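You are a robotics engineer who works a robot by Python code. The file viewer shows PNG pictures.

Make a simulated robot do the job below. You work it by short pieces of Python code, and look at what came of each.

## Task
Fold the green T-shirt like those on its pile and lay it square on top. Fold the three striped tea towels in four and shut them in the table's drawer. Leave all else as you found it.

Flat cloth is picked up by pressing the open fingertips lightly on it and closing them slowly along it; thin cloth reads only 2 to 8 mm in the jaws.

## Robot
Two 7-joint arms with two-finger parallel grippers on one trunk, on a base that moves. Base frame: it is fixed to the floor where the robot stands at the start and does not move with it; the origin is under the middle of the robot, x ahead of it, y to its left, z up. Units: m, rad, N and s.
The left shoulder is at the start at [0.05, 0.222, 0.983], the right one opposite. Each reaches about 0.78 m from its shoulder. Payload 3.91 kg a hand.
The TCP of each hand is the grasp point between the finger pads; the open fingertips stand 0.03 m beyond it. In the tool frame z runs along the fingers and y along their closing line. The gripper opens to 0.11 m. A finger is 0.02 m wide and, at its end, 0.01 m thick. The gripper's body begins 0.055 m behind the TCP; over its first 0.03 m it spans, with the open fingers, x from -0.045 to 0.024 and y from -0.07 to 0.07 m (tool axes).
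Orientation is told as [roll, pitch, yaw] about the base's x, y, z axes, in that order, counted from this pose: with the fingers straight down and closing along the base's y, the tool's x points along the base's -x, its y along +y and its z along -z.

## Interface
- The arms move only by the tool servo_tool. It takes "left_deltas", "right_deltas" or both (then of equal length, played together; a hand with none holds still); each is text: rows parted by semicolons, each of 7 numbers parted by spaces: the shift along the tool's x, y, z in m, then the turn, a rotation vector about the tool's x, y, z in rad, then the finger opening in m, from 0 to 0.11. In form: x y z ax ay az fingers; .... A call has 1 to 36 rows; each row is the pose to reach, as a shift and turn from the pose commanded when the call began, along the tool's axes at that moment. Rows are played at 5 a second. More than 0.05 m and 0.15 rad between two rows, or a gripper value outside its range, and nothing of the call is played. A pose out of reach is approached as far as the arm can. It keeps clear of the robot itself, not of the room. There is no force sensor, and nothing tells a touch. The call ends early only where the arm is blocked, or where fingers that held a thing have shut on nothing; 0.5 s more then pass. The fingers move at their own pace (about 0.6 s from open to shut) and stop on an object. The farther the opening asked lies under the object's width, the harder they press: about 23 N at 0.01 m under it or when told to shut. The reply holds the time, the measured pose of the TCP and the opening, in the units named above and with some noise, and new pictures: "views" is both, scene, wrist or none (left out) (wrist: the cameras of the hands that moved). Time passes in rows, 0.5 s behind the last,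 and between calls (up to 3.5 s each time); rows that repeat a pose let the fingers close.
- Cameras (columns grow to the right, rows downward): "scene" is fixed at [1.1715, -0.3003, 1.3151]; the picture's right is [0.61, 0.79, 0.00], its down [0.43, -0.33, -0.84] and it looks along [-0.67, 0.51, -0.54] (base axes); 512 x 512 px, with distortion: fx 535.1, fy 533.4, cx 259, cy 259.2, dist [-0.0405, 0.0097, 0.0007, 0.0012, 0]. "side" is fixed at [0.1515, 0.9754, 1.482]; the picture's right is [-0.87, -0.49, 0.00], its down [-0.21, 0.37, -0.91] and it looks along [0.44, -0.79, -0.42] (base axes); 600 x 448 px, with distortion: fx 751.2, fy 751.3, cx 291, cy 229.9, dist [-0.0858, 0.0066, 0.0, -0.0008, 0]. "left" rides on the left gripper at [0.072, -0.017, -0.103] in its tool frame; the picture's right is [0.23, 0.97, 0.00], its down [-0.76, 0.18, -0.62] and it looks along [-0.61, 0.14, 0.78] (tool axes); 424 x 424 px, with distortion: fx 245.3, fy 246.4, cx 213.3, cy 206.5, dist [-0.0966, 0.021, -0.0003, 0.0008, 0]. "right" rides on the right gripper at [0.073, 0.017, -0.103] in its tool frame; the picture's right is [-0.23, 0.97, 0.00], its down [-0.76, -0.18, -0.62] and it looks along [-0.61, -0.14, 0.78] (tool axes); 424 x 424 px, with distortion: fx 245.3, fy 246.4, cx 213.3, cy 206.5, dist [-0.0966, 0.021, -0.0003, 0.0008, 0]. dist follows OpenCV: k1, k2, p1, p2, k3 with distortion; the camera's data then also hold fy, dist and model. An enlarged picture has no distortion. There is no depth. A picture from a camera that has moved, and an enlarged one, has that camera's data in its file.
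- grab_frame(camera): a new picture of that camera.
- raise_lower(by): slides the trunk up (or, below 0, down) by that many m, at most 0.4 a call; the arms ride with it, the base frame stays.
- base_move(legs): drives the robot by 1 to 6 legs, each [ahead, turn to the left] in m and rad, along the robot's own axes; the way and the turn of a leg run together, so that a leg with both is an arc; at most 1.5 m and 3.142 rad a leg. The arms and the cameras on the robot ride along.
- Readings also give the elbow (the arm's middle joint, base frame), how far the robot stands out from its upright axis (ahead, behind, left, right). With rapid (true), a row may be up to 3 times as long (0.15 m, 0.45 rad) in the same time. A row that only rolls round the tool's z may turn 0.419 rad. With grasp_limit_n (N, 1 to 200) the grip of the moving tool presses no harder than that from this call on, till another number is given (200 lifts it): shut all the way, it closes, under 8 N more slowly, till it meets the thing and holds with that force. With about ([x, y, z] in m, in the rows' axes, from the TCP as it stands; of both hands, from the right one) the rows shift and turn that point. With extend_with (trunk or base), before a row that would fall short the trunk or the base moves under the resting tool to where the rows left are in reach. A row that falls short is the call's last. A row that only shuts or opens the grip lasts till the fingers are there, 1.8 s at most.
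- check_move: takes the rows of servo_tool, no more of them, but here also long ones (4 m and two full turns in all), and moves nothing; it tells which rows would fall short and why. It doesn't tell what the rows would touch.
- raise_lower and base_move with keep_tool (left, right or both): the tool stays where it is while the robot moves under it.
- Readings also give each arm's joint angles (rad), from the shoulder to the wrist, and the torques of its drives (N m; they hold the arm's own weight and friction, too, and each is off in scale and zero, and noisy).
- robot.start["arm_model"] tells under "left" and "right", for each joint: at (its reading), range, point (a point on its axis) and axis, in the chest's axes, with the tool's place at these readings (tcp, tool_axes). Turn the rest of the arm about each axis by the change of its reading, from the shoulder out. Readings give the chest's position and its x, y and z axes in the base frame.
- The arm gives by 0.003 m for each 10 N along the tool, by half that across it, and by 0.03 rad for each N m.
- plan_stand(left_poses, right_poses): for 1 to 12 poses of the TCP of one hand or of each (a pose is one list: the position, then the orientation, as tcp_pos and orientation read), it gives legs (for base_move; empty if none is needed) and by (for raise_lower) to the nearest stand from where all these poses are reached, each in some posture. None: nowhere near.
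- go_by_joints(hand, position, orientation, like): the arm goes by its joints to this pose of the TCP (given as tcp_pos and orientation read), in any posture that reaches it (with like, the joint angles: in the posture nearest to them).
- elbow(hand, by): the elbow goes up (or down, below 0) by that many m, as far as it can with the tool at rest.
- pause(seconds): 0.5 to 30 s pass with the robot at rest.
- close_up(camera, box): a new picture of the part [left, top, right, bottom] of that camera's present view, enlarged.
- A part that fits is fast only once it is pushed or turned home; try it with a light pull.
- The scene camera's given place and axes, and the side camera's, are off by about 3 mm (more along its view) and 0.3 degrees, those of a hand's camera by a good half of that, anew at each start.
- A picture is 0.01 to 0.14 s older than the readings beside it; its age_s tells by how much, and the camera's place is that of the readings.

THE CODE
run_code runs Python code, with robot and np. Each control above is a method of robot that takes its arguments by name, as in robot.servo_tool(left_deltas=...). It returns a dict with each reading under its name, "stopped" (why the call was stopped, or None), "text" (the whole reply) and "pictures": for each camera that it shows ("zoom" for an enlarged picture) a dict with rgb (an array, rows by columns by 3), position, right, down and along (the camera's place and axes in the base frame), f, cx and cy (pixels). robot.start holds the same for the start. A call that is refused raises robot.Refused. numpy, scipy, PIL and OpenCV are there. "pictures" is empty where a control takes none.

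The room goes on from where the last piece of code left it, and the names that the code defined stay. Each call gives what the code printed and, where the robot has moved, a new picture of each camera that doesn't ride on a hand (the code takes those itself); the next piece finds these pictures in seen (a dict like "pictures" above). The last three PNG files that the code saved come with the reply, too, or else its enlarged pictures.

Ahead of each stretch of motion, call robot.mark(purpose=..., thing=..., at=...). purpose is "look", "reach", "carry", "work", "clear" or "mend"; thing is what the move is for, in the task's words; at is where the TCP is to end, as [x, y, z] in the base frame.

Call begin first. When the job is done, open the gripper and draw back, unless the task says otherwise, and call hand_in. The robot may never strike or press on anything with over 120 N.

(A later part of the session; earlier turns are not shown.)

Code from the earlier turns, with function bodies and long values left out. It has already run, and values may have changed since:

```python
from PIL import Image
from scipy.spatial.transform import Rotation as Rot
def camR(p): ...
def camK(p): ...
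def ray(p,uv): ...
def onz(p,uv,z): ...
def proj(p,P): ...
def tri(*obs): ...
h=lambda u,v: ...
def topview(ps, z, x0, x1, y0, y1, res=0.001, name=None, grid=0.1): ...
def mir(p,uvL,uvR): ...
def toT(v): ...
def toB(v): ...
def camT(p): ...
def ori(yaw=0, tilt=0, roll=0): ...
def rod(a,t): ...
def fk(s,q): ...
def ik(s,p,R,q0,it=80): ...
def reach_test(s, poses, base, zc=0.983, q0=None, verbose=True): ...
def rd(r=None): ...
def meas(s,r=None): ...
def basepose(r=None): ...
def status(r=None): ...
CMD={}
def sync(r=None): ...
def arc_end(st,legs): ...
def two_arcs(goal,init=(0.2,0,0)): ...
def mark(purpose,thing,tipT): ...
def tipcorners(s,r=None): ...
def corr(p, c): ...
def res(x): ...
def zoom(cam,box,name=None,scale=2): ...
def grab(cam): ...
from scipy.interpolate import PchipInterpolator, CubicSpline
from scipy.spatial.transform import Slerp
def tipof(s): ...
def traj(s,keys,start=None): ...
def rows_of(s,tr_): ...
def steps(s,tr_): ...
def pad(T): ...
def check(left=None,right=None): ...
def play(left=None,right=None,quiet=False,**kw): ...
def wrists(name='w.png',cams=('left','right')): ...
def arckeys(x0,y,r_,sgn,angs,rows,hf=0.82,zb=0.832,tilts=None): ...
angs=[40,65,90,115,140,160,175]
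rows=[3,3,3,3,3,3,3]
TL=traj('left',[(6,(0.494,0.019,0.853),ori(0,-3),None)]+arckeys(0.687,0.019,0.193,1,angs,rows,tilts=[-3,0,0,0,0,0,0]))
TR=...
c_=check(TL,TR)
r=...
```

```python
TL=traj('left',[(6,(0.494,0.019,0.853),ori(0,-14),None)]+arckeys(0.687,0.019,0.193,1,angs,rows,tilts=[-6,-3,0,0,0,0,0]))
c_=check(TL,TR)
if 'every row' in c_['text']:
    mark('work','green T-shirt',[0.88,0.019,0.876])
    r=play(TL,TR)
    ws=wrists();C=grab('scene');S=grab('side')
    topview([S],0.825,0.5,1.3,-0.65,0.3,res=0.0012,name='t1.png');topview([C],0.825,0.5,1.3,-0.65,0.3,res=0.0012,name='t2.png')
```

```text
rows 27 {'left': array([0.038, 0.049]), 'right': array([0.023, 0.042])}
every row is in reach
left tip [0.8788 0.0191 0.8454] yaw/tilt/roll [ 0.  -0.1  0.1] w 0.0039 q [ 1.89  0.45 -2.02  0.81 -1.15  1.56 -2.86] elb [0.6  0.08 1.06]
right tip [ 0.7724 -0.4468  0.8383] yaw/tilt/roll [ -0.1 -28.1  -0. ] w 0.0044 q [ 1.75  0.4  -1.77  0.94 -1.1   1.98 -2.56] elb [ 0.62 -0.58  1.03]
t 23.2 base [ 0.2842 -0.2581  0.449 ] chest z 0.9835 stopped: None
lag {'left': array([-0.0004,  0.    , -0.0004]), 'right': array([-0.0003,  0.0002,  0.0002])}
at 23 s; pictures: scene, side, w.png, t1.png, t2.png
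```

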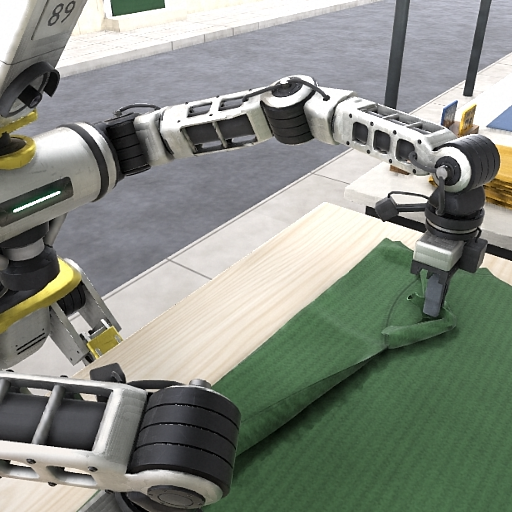

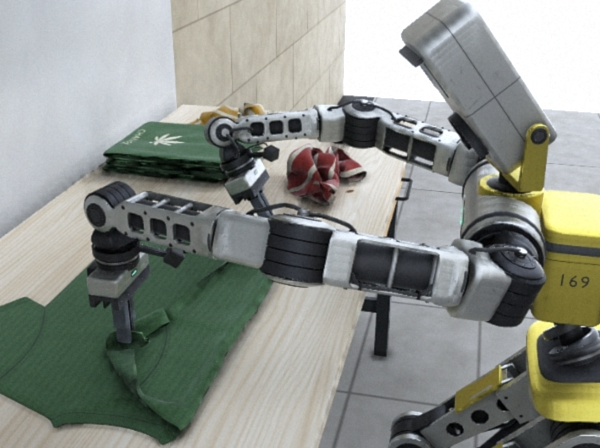

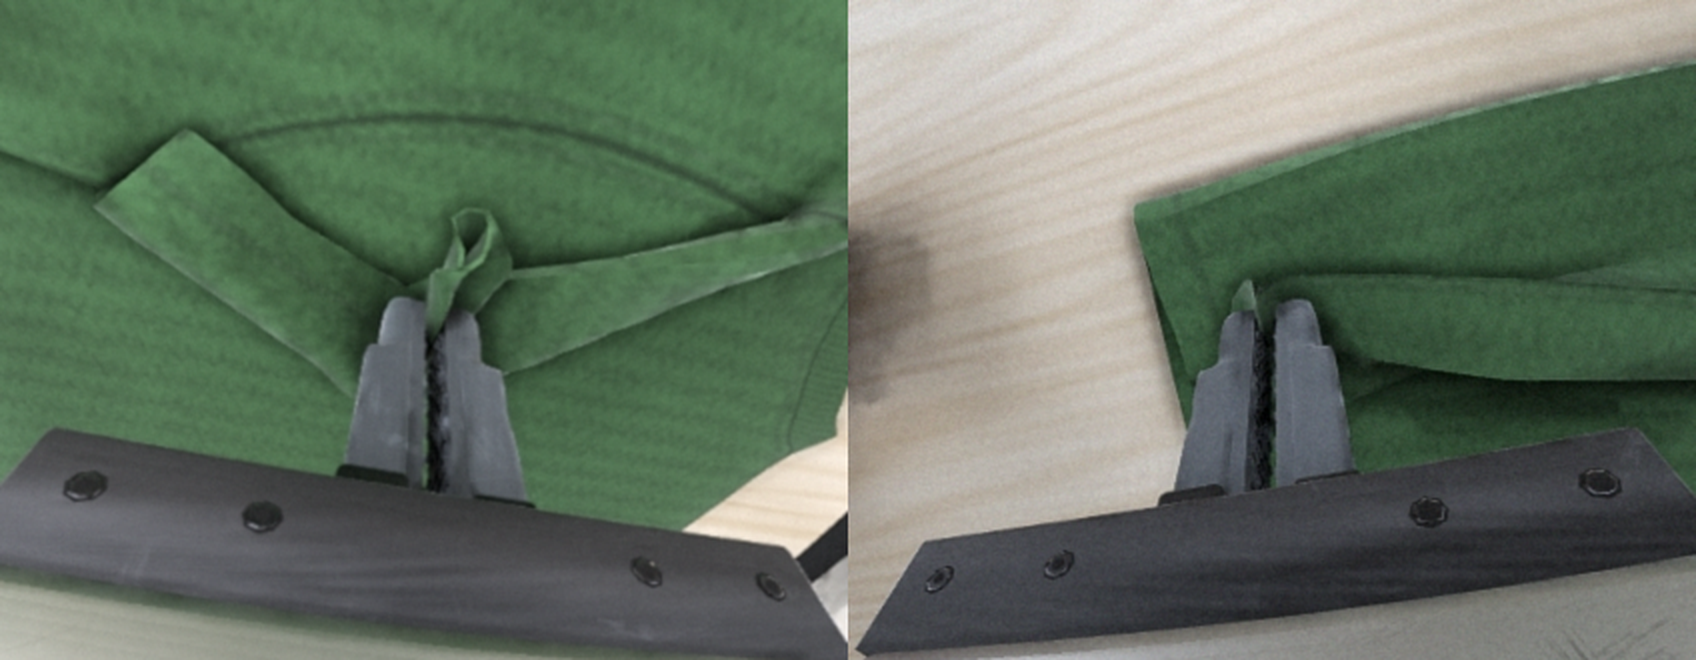

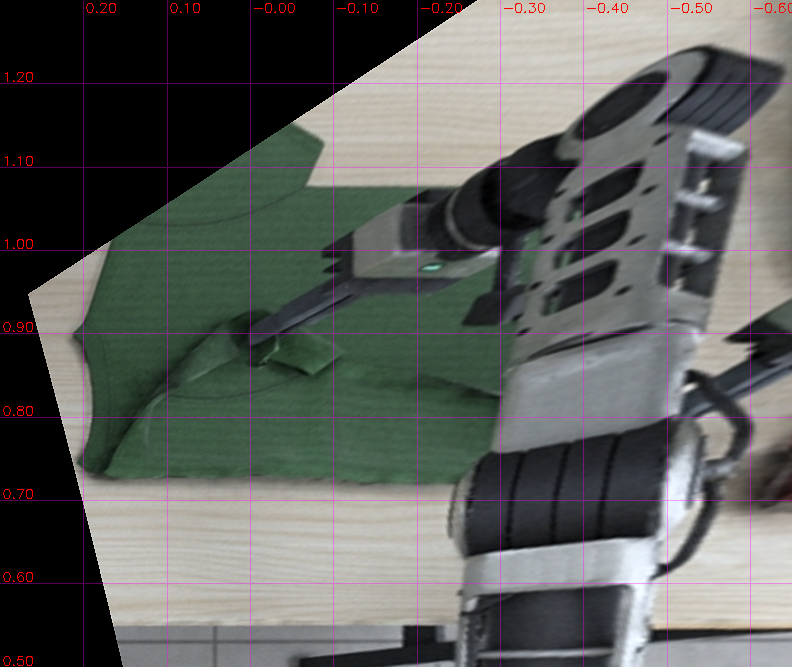

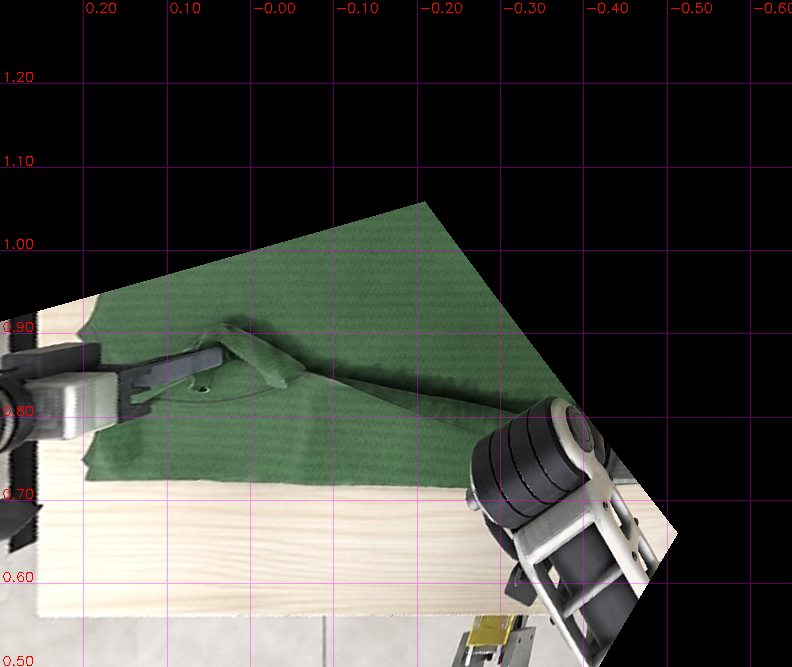

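```python
for bx,zc in [(0.284,0.983),(0.46,0.983),(0.46,1.08),(0.46,1.18)]:
    for s,tip in [('left',(0.82,0.019,0.85)),('right',(0.74,-0.447,0.85))]:
        e=reach_test(s,[(tip,ori(0,-t)) for t in range(0,75,5)],(bx,-0.258,0),zc,q0=rd()[s+'_joint angles'],verbose=False)
        print(bx,zc,s,[t for t,x in zip(range(0,75,5),e) if x<0.002])
for zc in [0.983,1.08]:
  for s,tip in [('left',(1.17,0.03,0.82)),('right',(1.06,-0.46,0.82))]:
    e=reach_test(s,[(tip,ori(0,t)) for t in range(50,-40,-5)],(0.46,-0.258,0),zc,q0=rd()[s+'_joint angles'],verbose=False)
    print(zc,s,[t for t,x in zip(range(50,-40,-5),e) if x<0.002])
topview([ws[1]],0.828,0.62,0.92,-0.6,-0.25,res=0.0005,name='t1.png',grid=0.05);
zd=zoom('side',[70,270,250,448],'z1.png',2)
```

```text
0.284 0.983 left [0, 5, 10, 15, 20]
0.284 0.983 right [0, 5, 10, 15, 20, 25, 30, 35, 40]
0.46 0.983 left [0, 5, 10, 15, 20, 25, 30, 35, 40, 45, 50]
0.46 0.983 right [0, 5, 10, 15, 20, 25, 30, 35, 40, 45, 50, 55, 60, 65, 70]
0.46 1.08 left [0, 5, 10, 15, 20, 25, 30, 35, 40, 45, 50, 55, 60]
0.46 1.08 right [0, 5, 10, 15, 20, 25, 30, 35, 40, 45, 50, 55, 60, 65, 70]
0.46 1.18 left [0, 5, 10, 15, 20, 25, 30, 35, 40, 45, 50, 55, 60]
0.46 1.18 right [0, 5, 10, 15, 20, 25, 30, 35, 40, 45, 50, 55, 60, 65, 70]
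0.983 left [50, 45, 40, 35, 30, 25]
0.983 right [50, 45, 40, 35, 30, 25, 20, 15, 10, 5, 0, -5]
1.08 left [50, 45, 40, 35, 30, 25]
1.08 right [50, 45, 40, 35, 30, 25, 20, 15, 10, 5, 0, -5]
at 23 s; pictures: t1.png, z1.png
```

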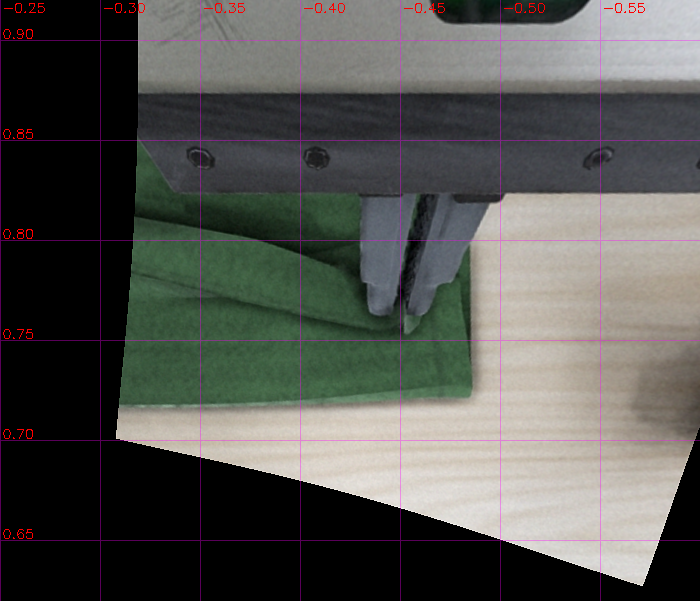

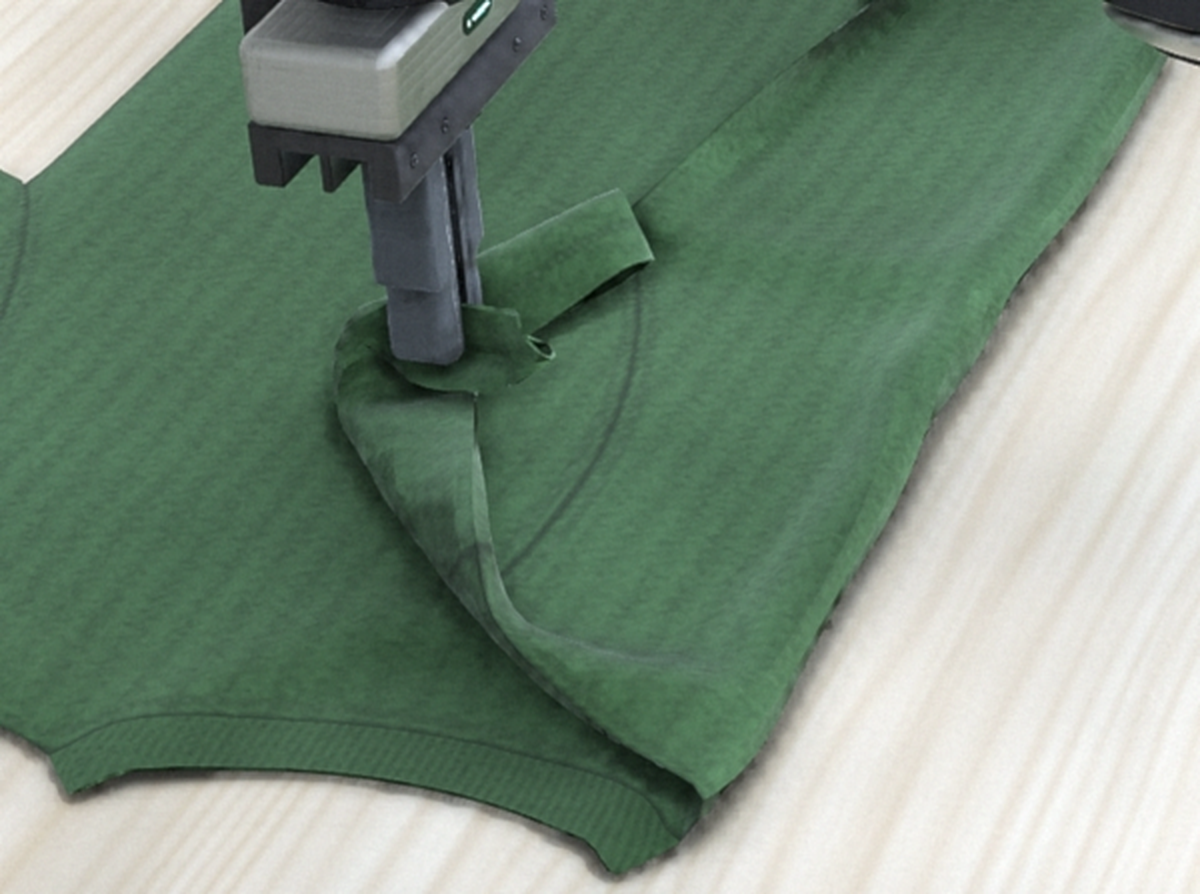

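```python
mark('work','green T-shirt',[0.879,0.019,0.876])
r=robot.base_move(legs=[[0.175,0]],keep_tool='both');status(r);sync()
TL=traj('left',[(4,(0.82,0.019,0.92),ori(0,-22),None),(3,(0.785,0.019,0.935),ori(0,-36),None),(5,(0.827,0.019,0.856),ori(0,-45),None)])
TR=traj('right',[(4,(0.738,-0.447,0.875),ori(0,-45),None),(3,(0.715,-0.447,0.878),ori(0,-54),None),(5,(0.738,-0.447,0.852),ori(0,-58),None)])
c_=check(TL,TR)
if 'every row' in c_['text'] and not r['stopped']:
    mark('mend','green T-shirt',[0.848,0.019,0.877])
    r=play(TL,TR)
    ws=wrists();C=grab('scene');S=grab('side')
    topview([S,C],0.825,0.5,1.3,-0.65,0.3,res=0.0012,name='t1.png');
```

```text
left tip [0.8791 0.0178 0.8456] yaw/tilt/roll [-0.1 -0.1  0.1] w 0.0039 q [ 2.17  0.95 -2.08  1.8  -1.24  1.5  -2.4 ] elb [0.66 0.2  1.08]
right tip [ 0.7721 -0.4482  0.8386] yaw/tilt/roll [ -0.2 -28.    0.1] w 0.0044 q [ 1.85  0.84 -1.76  1.87 -0.96  1.78 -2.07] elb [ 0.71 -0.68  1.04]
t 30.0 base [ 0.4468 -0.2596  0.7928] chest z 0.9831 stopped: stopped in leg 1: the robot was blocked (the scanner: something stands in the base's way); the commanded pose is now the measured one
rows 12 {'left': array([0.029, 0.111]), 'right': array([0.014, 0.086])}
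every row is in reach
at 30 s; pictures: scene, side
```

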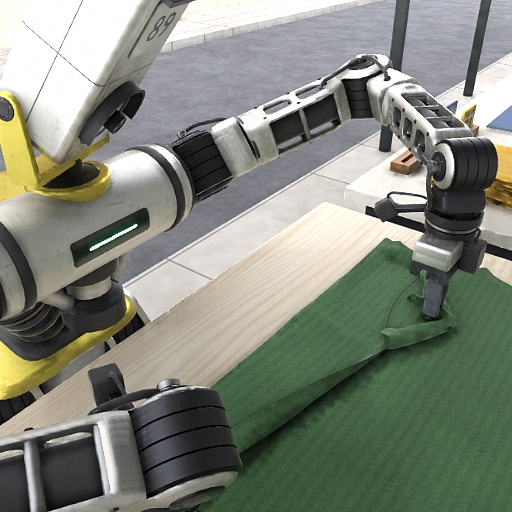

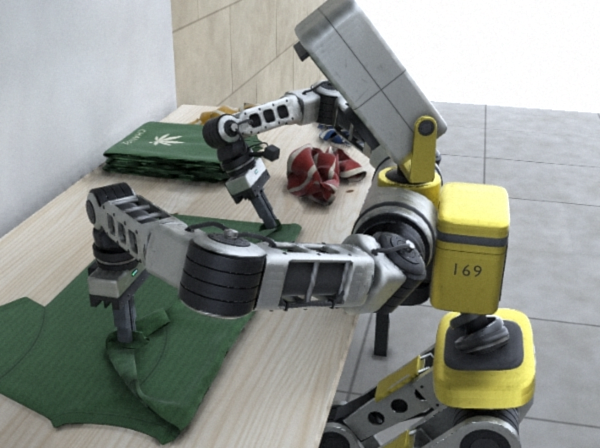

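```python
mark('mend','green T-shirt',[0.848,0.019,0.877])
r=play(TL,TR)
ws=wrists();C=grab('scene');S=grab('side')
topview([S,C],0.825,0.5,1.3,-0.65,0.3,res=0.0012,name='t1.png');
```

```text
left tip [0.8268 0.0186 0.8555] yaw/tilt/roll [ -0.2 -45.   -0.4] w 0.0039 q [ 2.04  0.62 -2.29  1.31 -0.72  1.98 -2.65] elb [0.73 0.13 1.08]
right tip [ 0.7382 -0.4471  0.8516] yaw/tilt/roll [ -0.2 -57.8  -0.3] w 0.0044 q [ 1.77  0.72 -1.9   1.66 -0.62  1.98 -2.13] elb [ 0.74 -0.66  1.02]
t 32.9 base [ 0.4468 -0.2596  0.7928] chest z 0.9832 stopped: None
lag {'left': array([-0.0002, -0.0003, -0.0005]), 'right': array([ 0.0001, -0.0001, -0.0003])}
at 33 s; pictures: scene, side, w.png, t1.png
```

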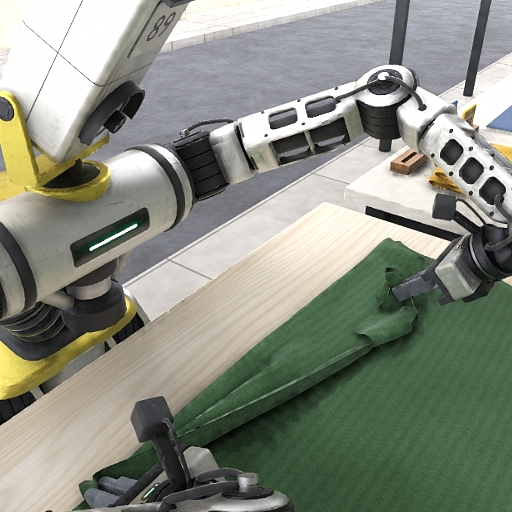

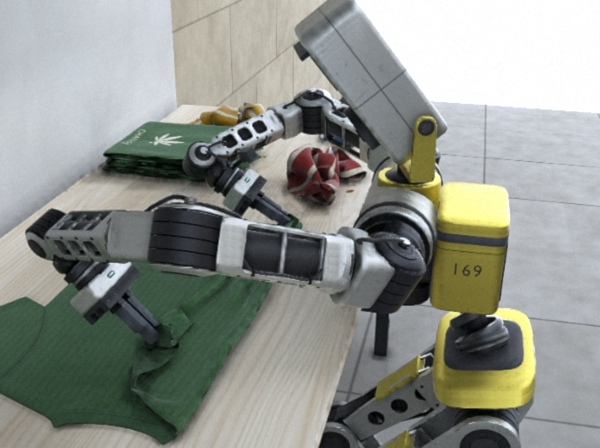

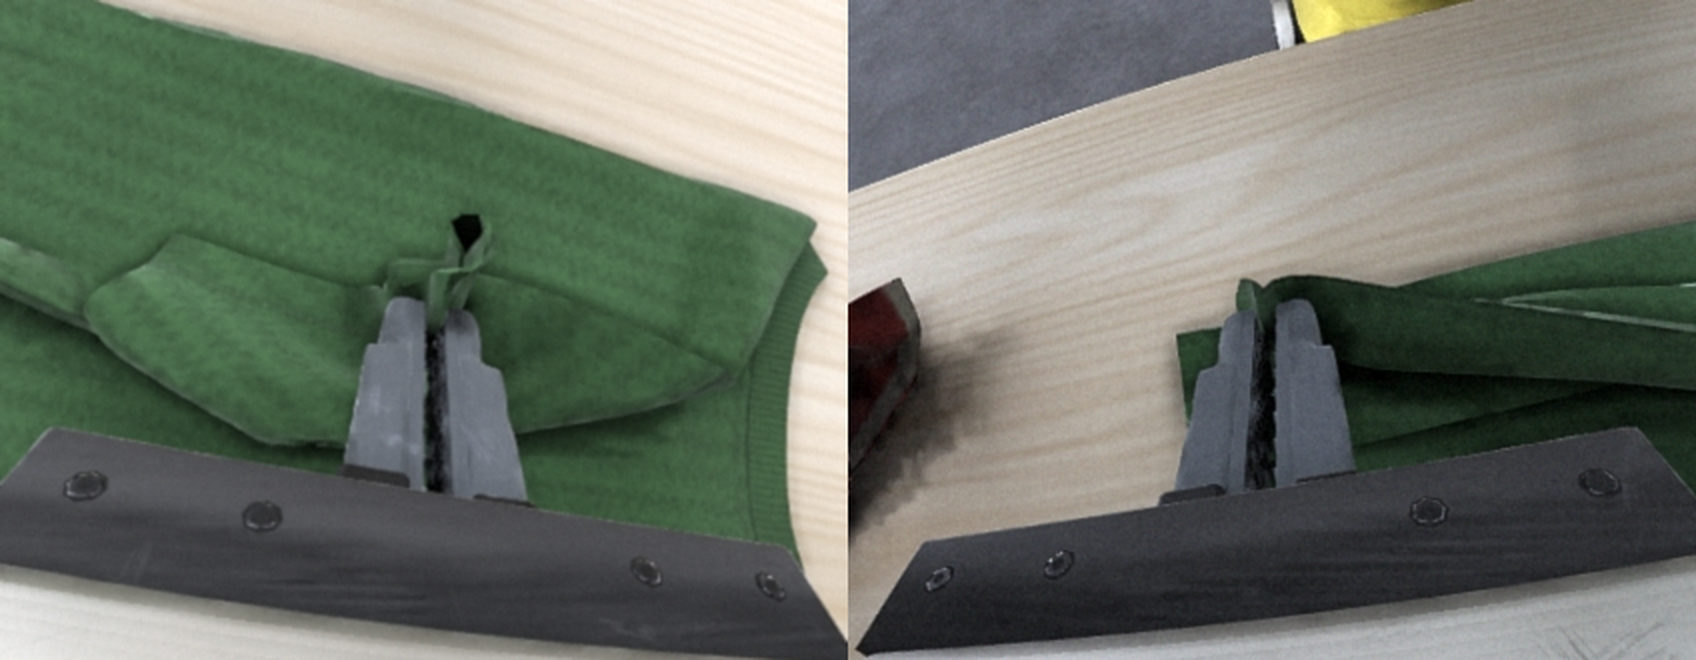

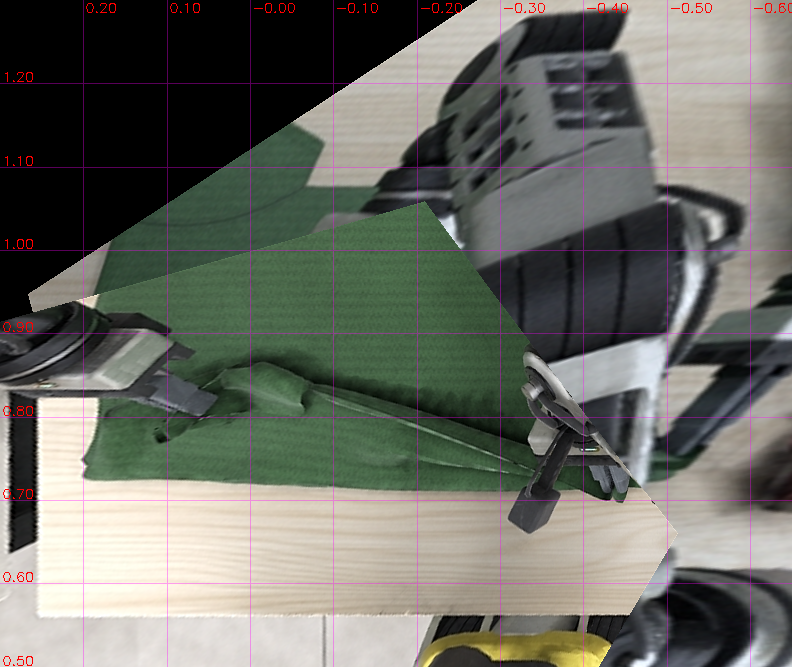

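```python
TL=traj('left',[(4,(0.76,0.019,0.965),ori(0,-32),None),(4,(0.655,0.019,1.01),ori(0,-25),None),(2,(0.65,0.019,0.995),None,None),(4,(0.74,0.019,0.94),ori(0,-38),None),(5,(0.815,0.019,0.853),ori(0,-45),None)])
TR=traj('right',[(4,(0.705,-0.447,0.895),ori(0,-48),None),(4,(0.655,-0.447,0.90),ori(0,-35),None),(2,(0.65,-0.447,0.89),None,None),(4,(0.69,-0.447,0.875),ori(0,-50),None),(5,(0.728,-0.447,0.848),ori(0,-58),None)])
c_=check(TL,TR)
if 'every row' in c_['text']:
    mark('mend','green T-shirt',[0.836,0.019,0.874])
    r=play(TL,TR)
    ws=wrists();C=grab('scene');S=grab('side')
    topview([S,C],0.825,0.5,1.3,-0.65,0.3,res=0.0012,name='t1.png');
```

```text
rows 19 {'left': array([0.044, 0.066]), 'right': array([0.02 , 0.076])}
left hand would fall short: row 8 (row 8: joint 1, 6 at its end (1 is at the shoulder); short by 0.006 m and 0.0 rad; another posture of the arm reaches the last pose; with extend_with the robot looks for a place from which the rows are in reach)
at 33 s; pictures: scene, side
```

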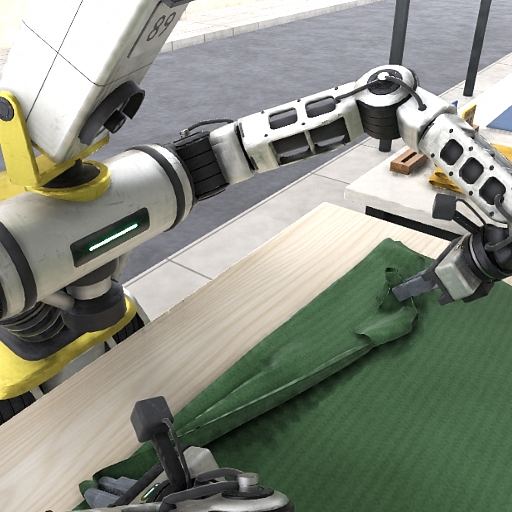

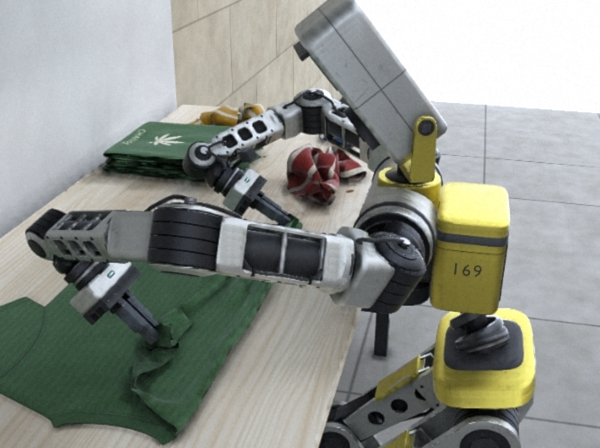

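```python
for t_ in [-35,-42,-15]:
    TL=traj('left',[(4,(0.76,0.019,0.965),ori(0,min(t_,-32)),None),(4,(0.66,0.019,1.005),ori(0,t_),None),(2,(0.655,0.019,0.992),None,None),(4,(0.74,0.019,0.94),ori(0,-40),None),(5,(0.815,0.019,0.853),ori(0,-45),None)])
    c_=check(TL,TR)
    if 'every row' in c_['text']: break
if 'every row' in c_['text']:
    mark('mend','green T-shirt',[0.836,0.019,0.874])
    r=play(TL,TR)
    ws=wrists();C=grab('scene');S=grab('side')
    topview([S,C],0.825,0.5,1.3,-0.65,0.3,res=0.0012,name='t1.png');
```

```text
rows 19 {'left': array([0.044, 0.052]), 'right': array([0.02 , 0.076])}
every row is in reach
left tip [0.8149 0.0189 0.8533] yaw/tilt/roll [ -0.1 -44.8  -0.2] w 0.0039 q [ 2.05  0.66 -2.28  1.38 -0.73  1.96 -2.62] elb [0.72 0.14 1.08]
right tip [ 0.7279 -0.447   0.8477] yaw/tilt/roll [ -0.1 -58.1  -0.2] w 0.0044 q [ 1.77  0.74 -1.9   1.7  -0.62  1.96 -2.12] elb [ 0.73 -0.66  1.02]
t 37.5 base [ 0.4468 -0.2596  0.7928] chest z 0.9831 stopped: None
lag {'left': array([-0.0002, -0.    ,  0.0004]), 'right': array([-0.0001,  0.0001, -0.0003])}
at 38 s; pictures: scene, side, w.png, t1.png
```

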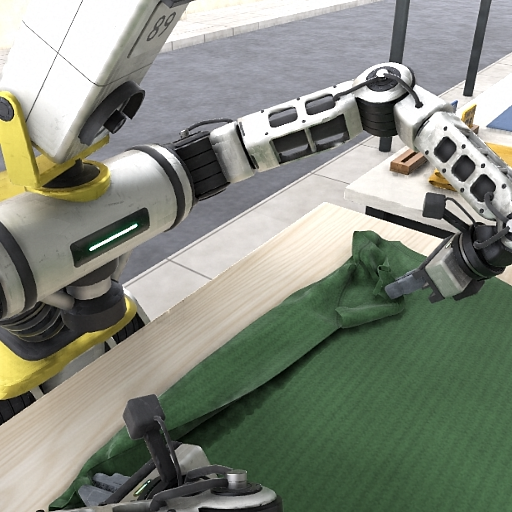

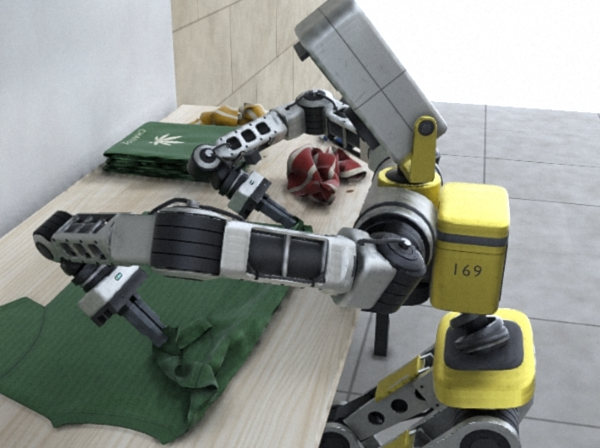

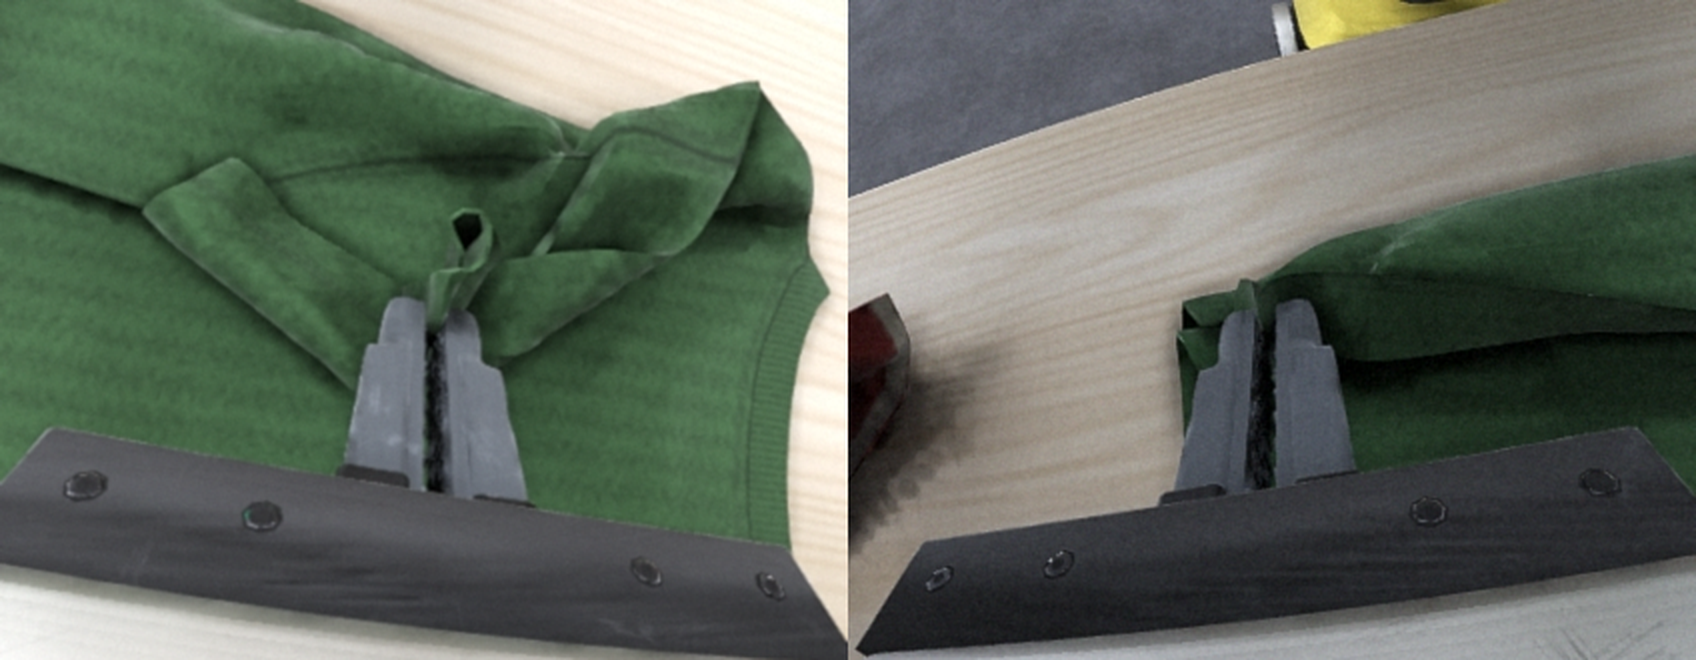

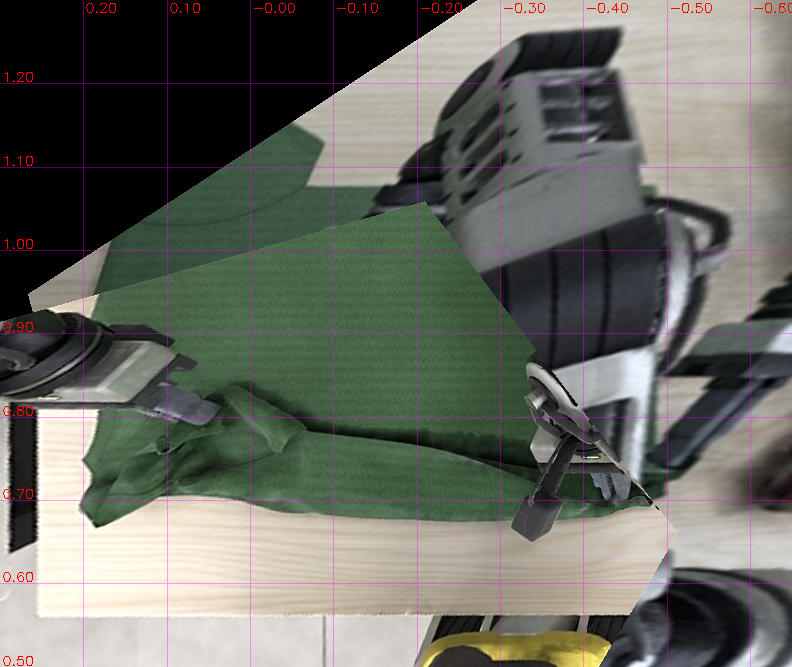

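```python
zd=zoom('side',[120,300,290,448],'z1.png',2)
zs=zoom('scene',[250,210,430,390],'z2.png',2)
zr=zoom('right',[130,80,330,220],'z3.png',2)
```

```text
at 38 s; pictures: z1.png, z2.png, z3.png
```

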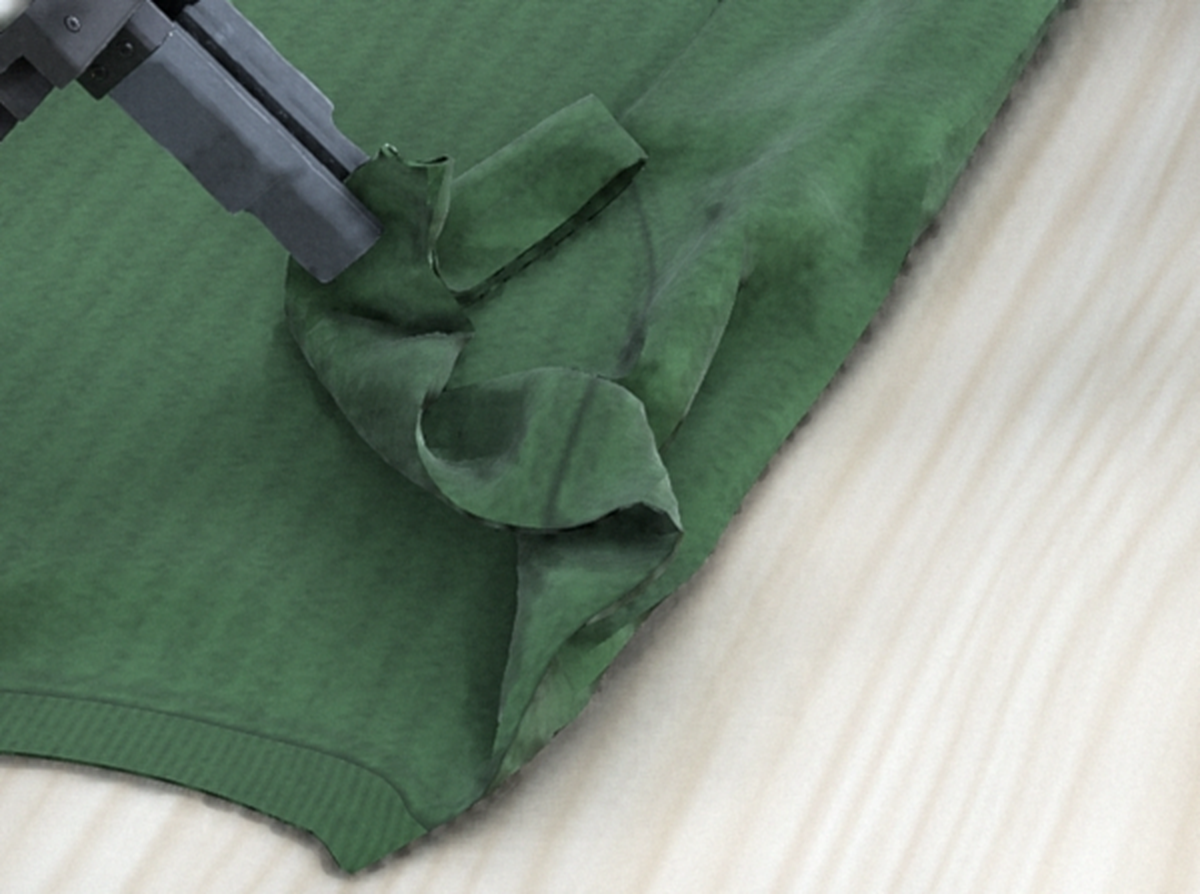

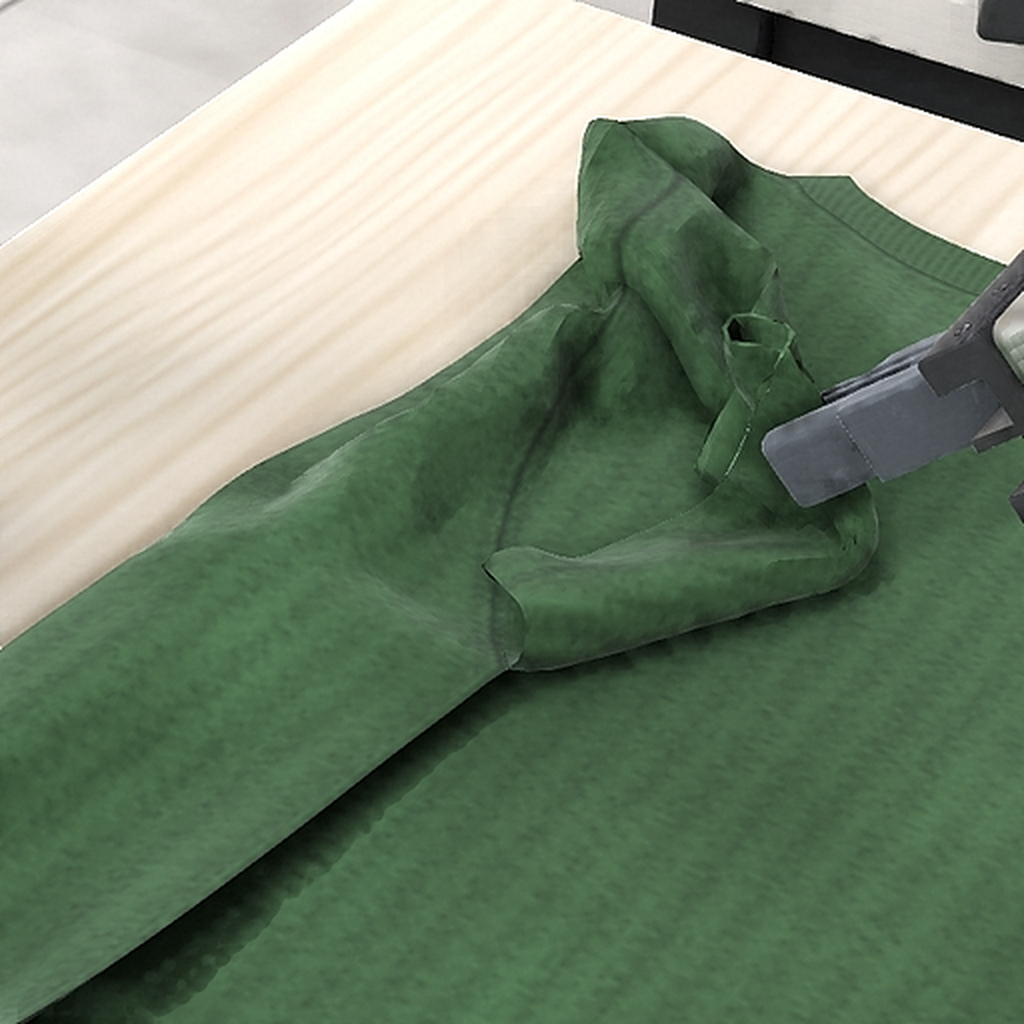

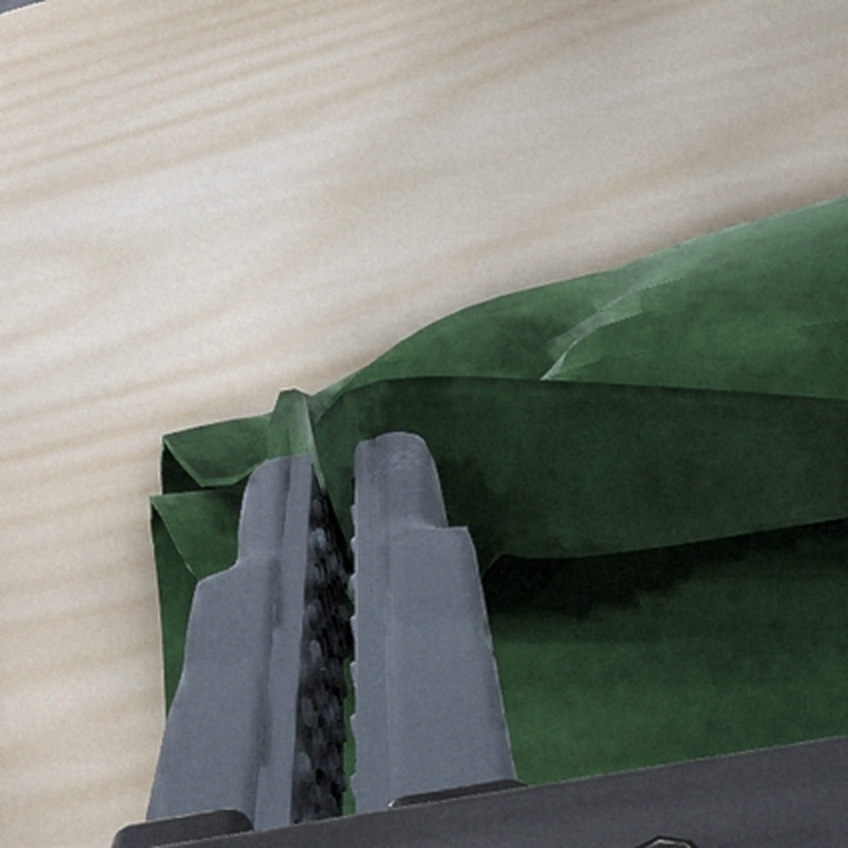

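```python
TL=traj('left',[(4,(0.857,0.019,0.852),ori(0,-39),None)])
TR=traj('right',[(4,(0.752,-0.45,0.848),ori(0,-56),None)])
c_=check(TL,TR)
if 'every row' in c_['text']:
    mark('work','green T-shirt',[0.876,0.019,0.875])
    r=play(TL,TR)
    ws=wrists();C=grab('scene');S=grab('side')
    topview([S,C],0.825,0.5,1.3,-0.65,0.3,res=0.0012,name='t1.png');zd=zoom('side',[120,300,290,448],'z1.png',1.5)
```

```text
rows 4 {'left': array([0.014, 0.031]), 'right': array([0.008, 0.01 ])}
every row is in reach
left tip [0.8571 0.0192 0.8519] yaw/tilt/roll [  0.2 -38.8   0. ] w 0.0039 q [ 2.01  0.6  -2.24  1.22 -0.78  1.95 -2.68] elb [0.73 0.12 1.08]
right tip [ 0.7519 -0.4503  0.8479] yaw/tilt/roll [ -0.2 -56.1  -0.1] w 0.0044 q [ 1.8   0.7  -1.93  1.61 -0.64  1.98 -2.18] elb [ 0.74 -0.65  1.03]
t 38.8 base [ 0.4468 -0.2596  0.7928] chest z 0.9826 stopped: None
lag {'left': array([ 0.    ,  0.0003, -0.    ]), 'right': array([-0.0001, -0.0004, -0.0002])}
at 39 s; pictures: scene, side, w.png, t1.png, z1.png
```

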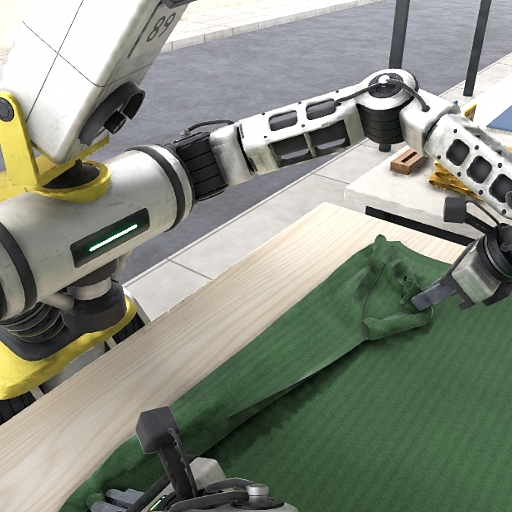

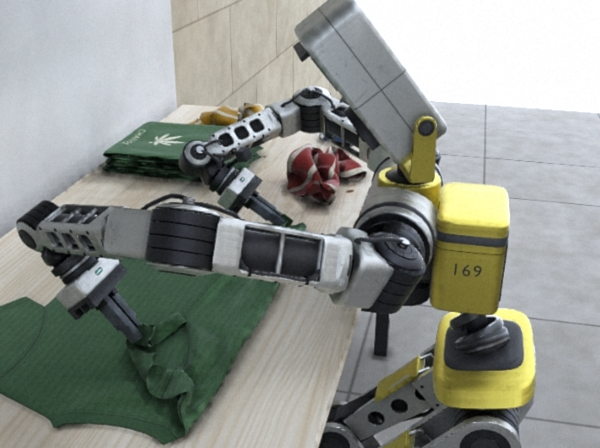

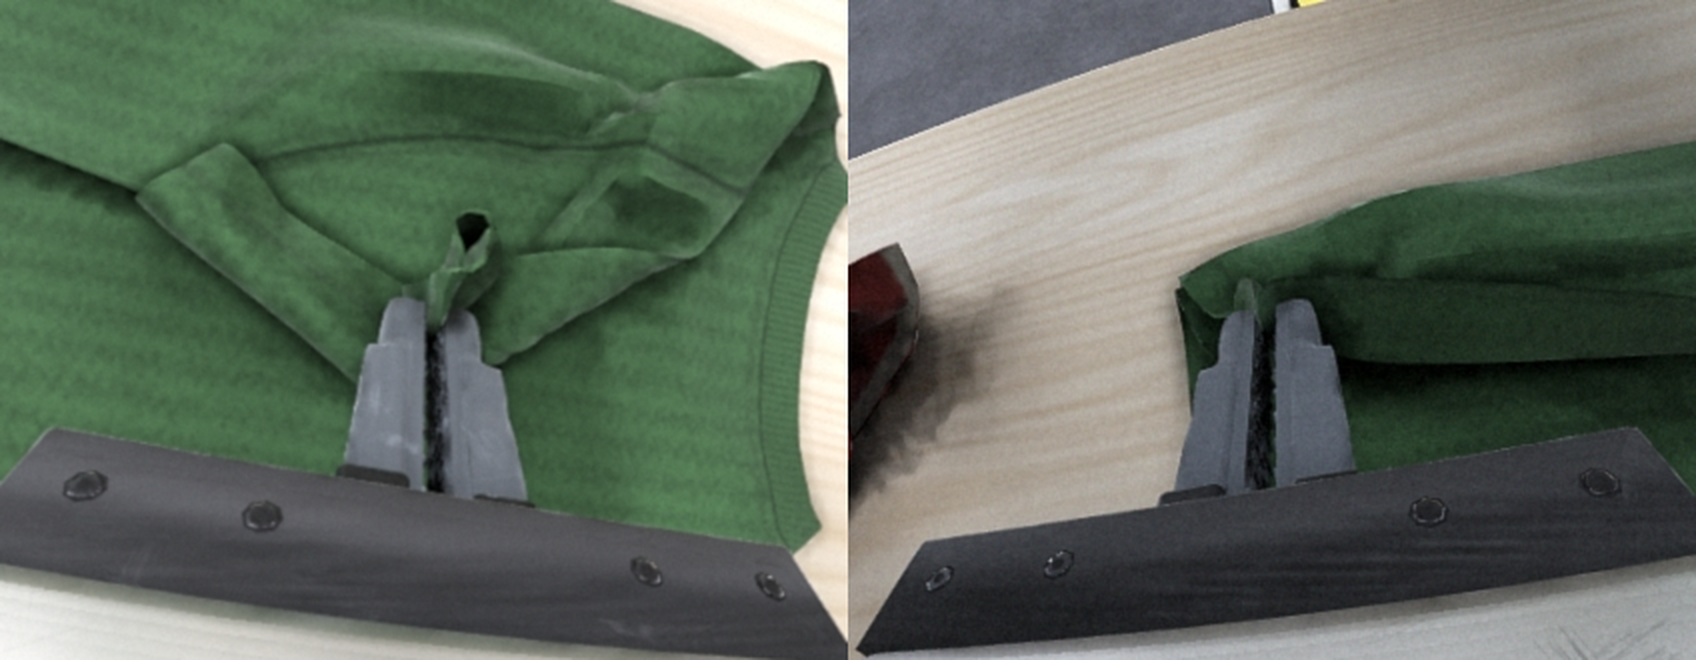

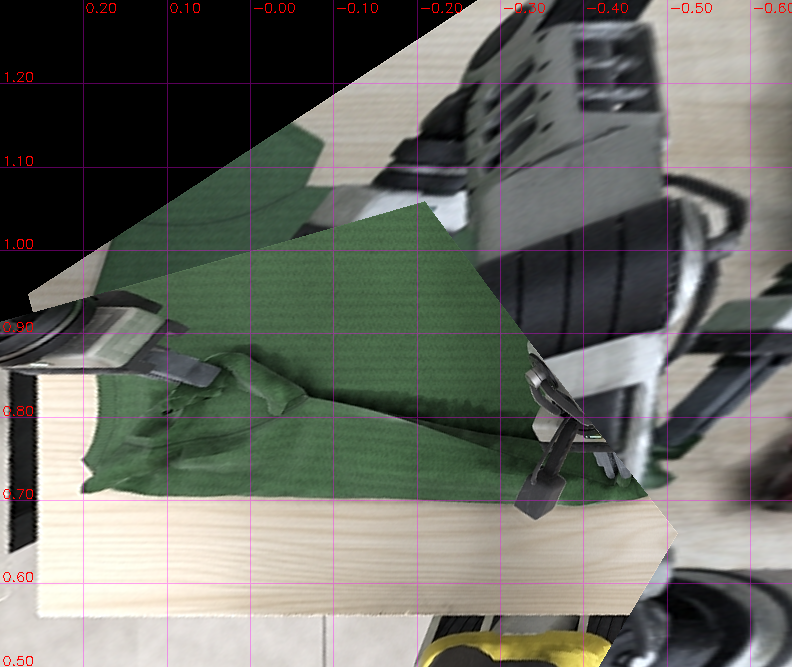

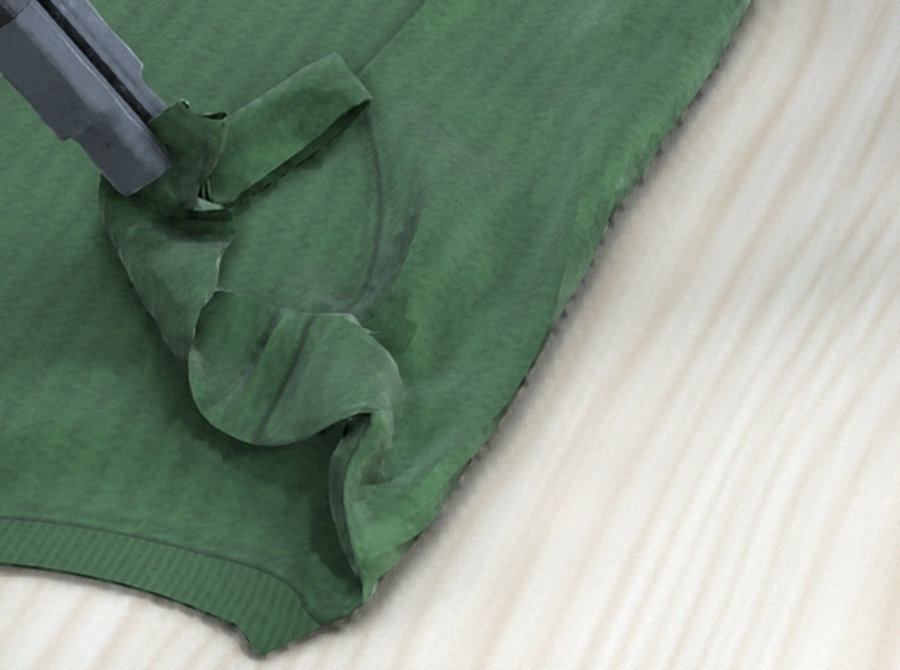

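```python
TL=traj('left',[(2,(0.862,0.019,0.852),None,0.012),(4,(0.93,0.019,0.855),ori(0,-20),0.016),(6,(1.03,0.02,0.96),ori(0,10),0.045)])
TR=traj('right',[(2,(0.755,-0.45,0.848),None,0.012),(4,(0.815,-0.455,0.85),ori(0,-38),0.02),(6,(0.97,-0.455,0.96),ori(0,-3),0.045)])
c_=check(TL,TR)
if 'every row' in c_['text']:
    mark('clear','green T-shirt',[1.025,0.02,0.99])
    r=play(TL,TR)
    ws=wrists();C=grab('scene');S=grab('side')
    topview([S,C],0.825,0.5,1.3,-0.65,0.3,res=0.0012,name='t1.png');zd=zoom('side',[100,300,290,448],'z1.png',1.5)
```

```text
rows 12 {'left': array([0.032, 0.101]), 'right': array([0.042, 0.118])}
every row is in reach
left tip [1.0299 0.0198 0.9601] yaw/tilt/roll [-0.1  9.9 -0.1] w 0.045 q [ 2.17  0.53 -2.06  0.99 -1.12  1.56 -2.79] elb [0.72 0.1  1.12]
right tip [ 0.9707 -0.4551  0.9609] yaw/tilt/roll [-0.1 -3.1 -0. ] w 0.0445 q [ 2.1   0.48 -1.85  1.09 -1.12  1.81 -2.54] elb [ 0.74 -0.6   1.12]
t 41.8 base [ 0.4468 -0.2596  0.7928] chest z 0.983 stopped: None
lag {'left': array([-0.0001, -0.0001,  0.0002]), 'right': array([ 0.0008, -0.0001,  0.0009])}
at 42 s; pictures: scene, side, w.png, t1.png, z1.png
```

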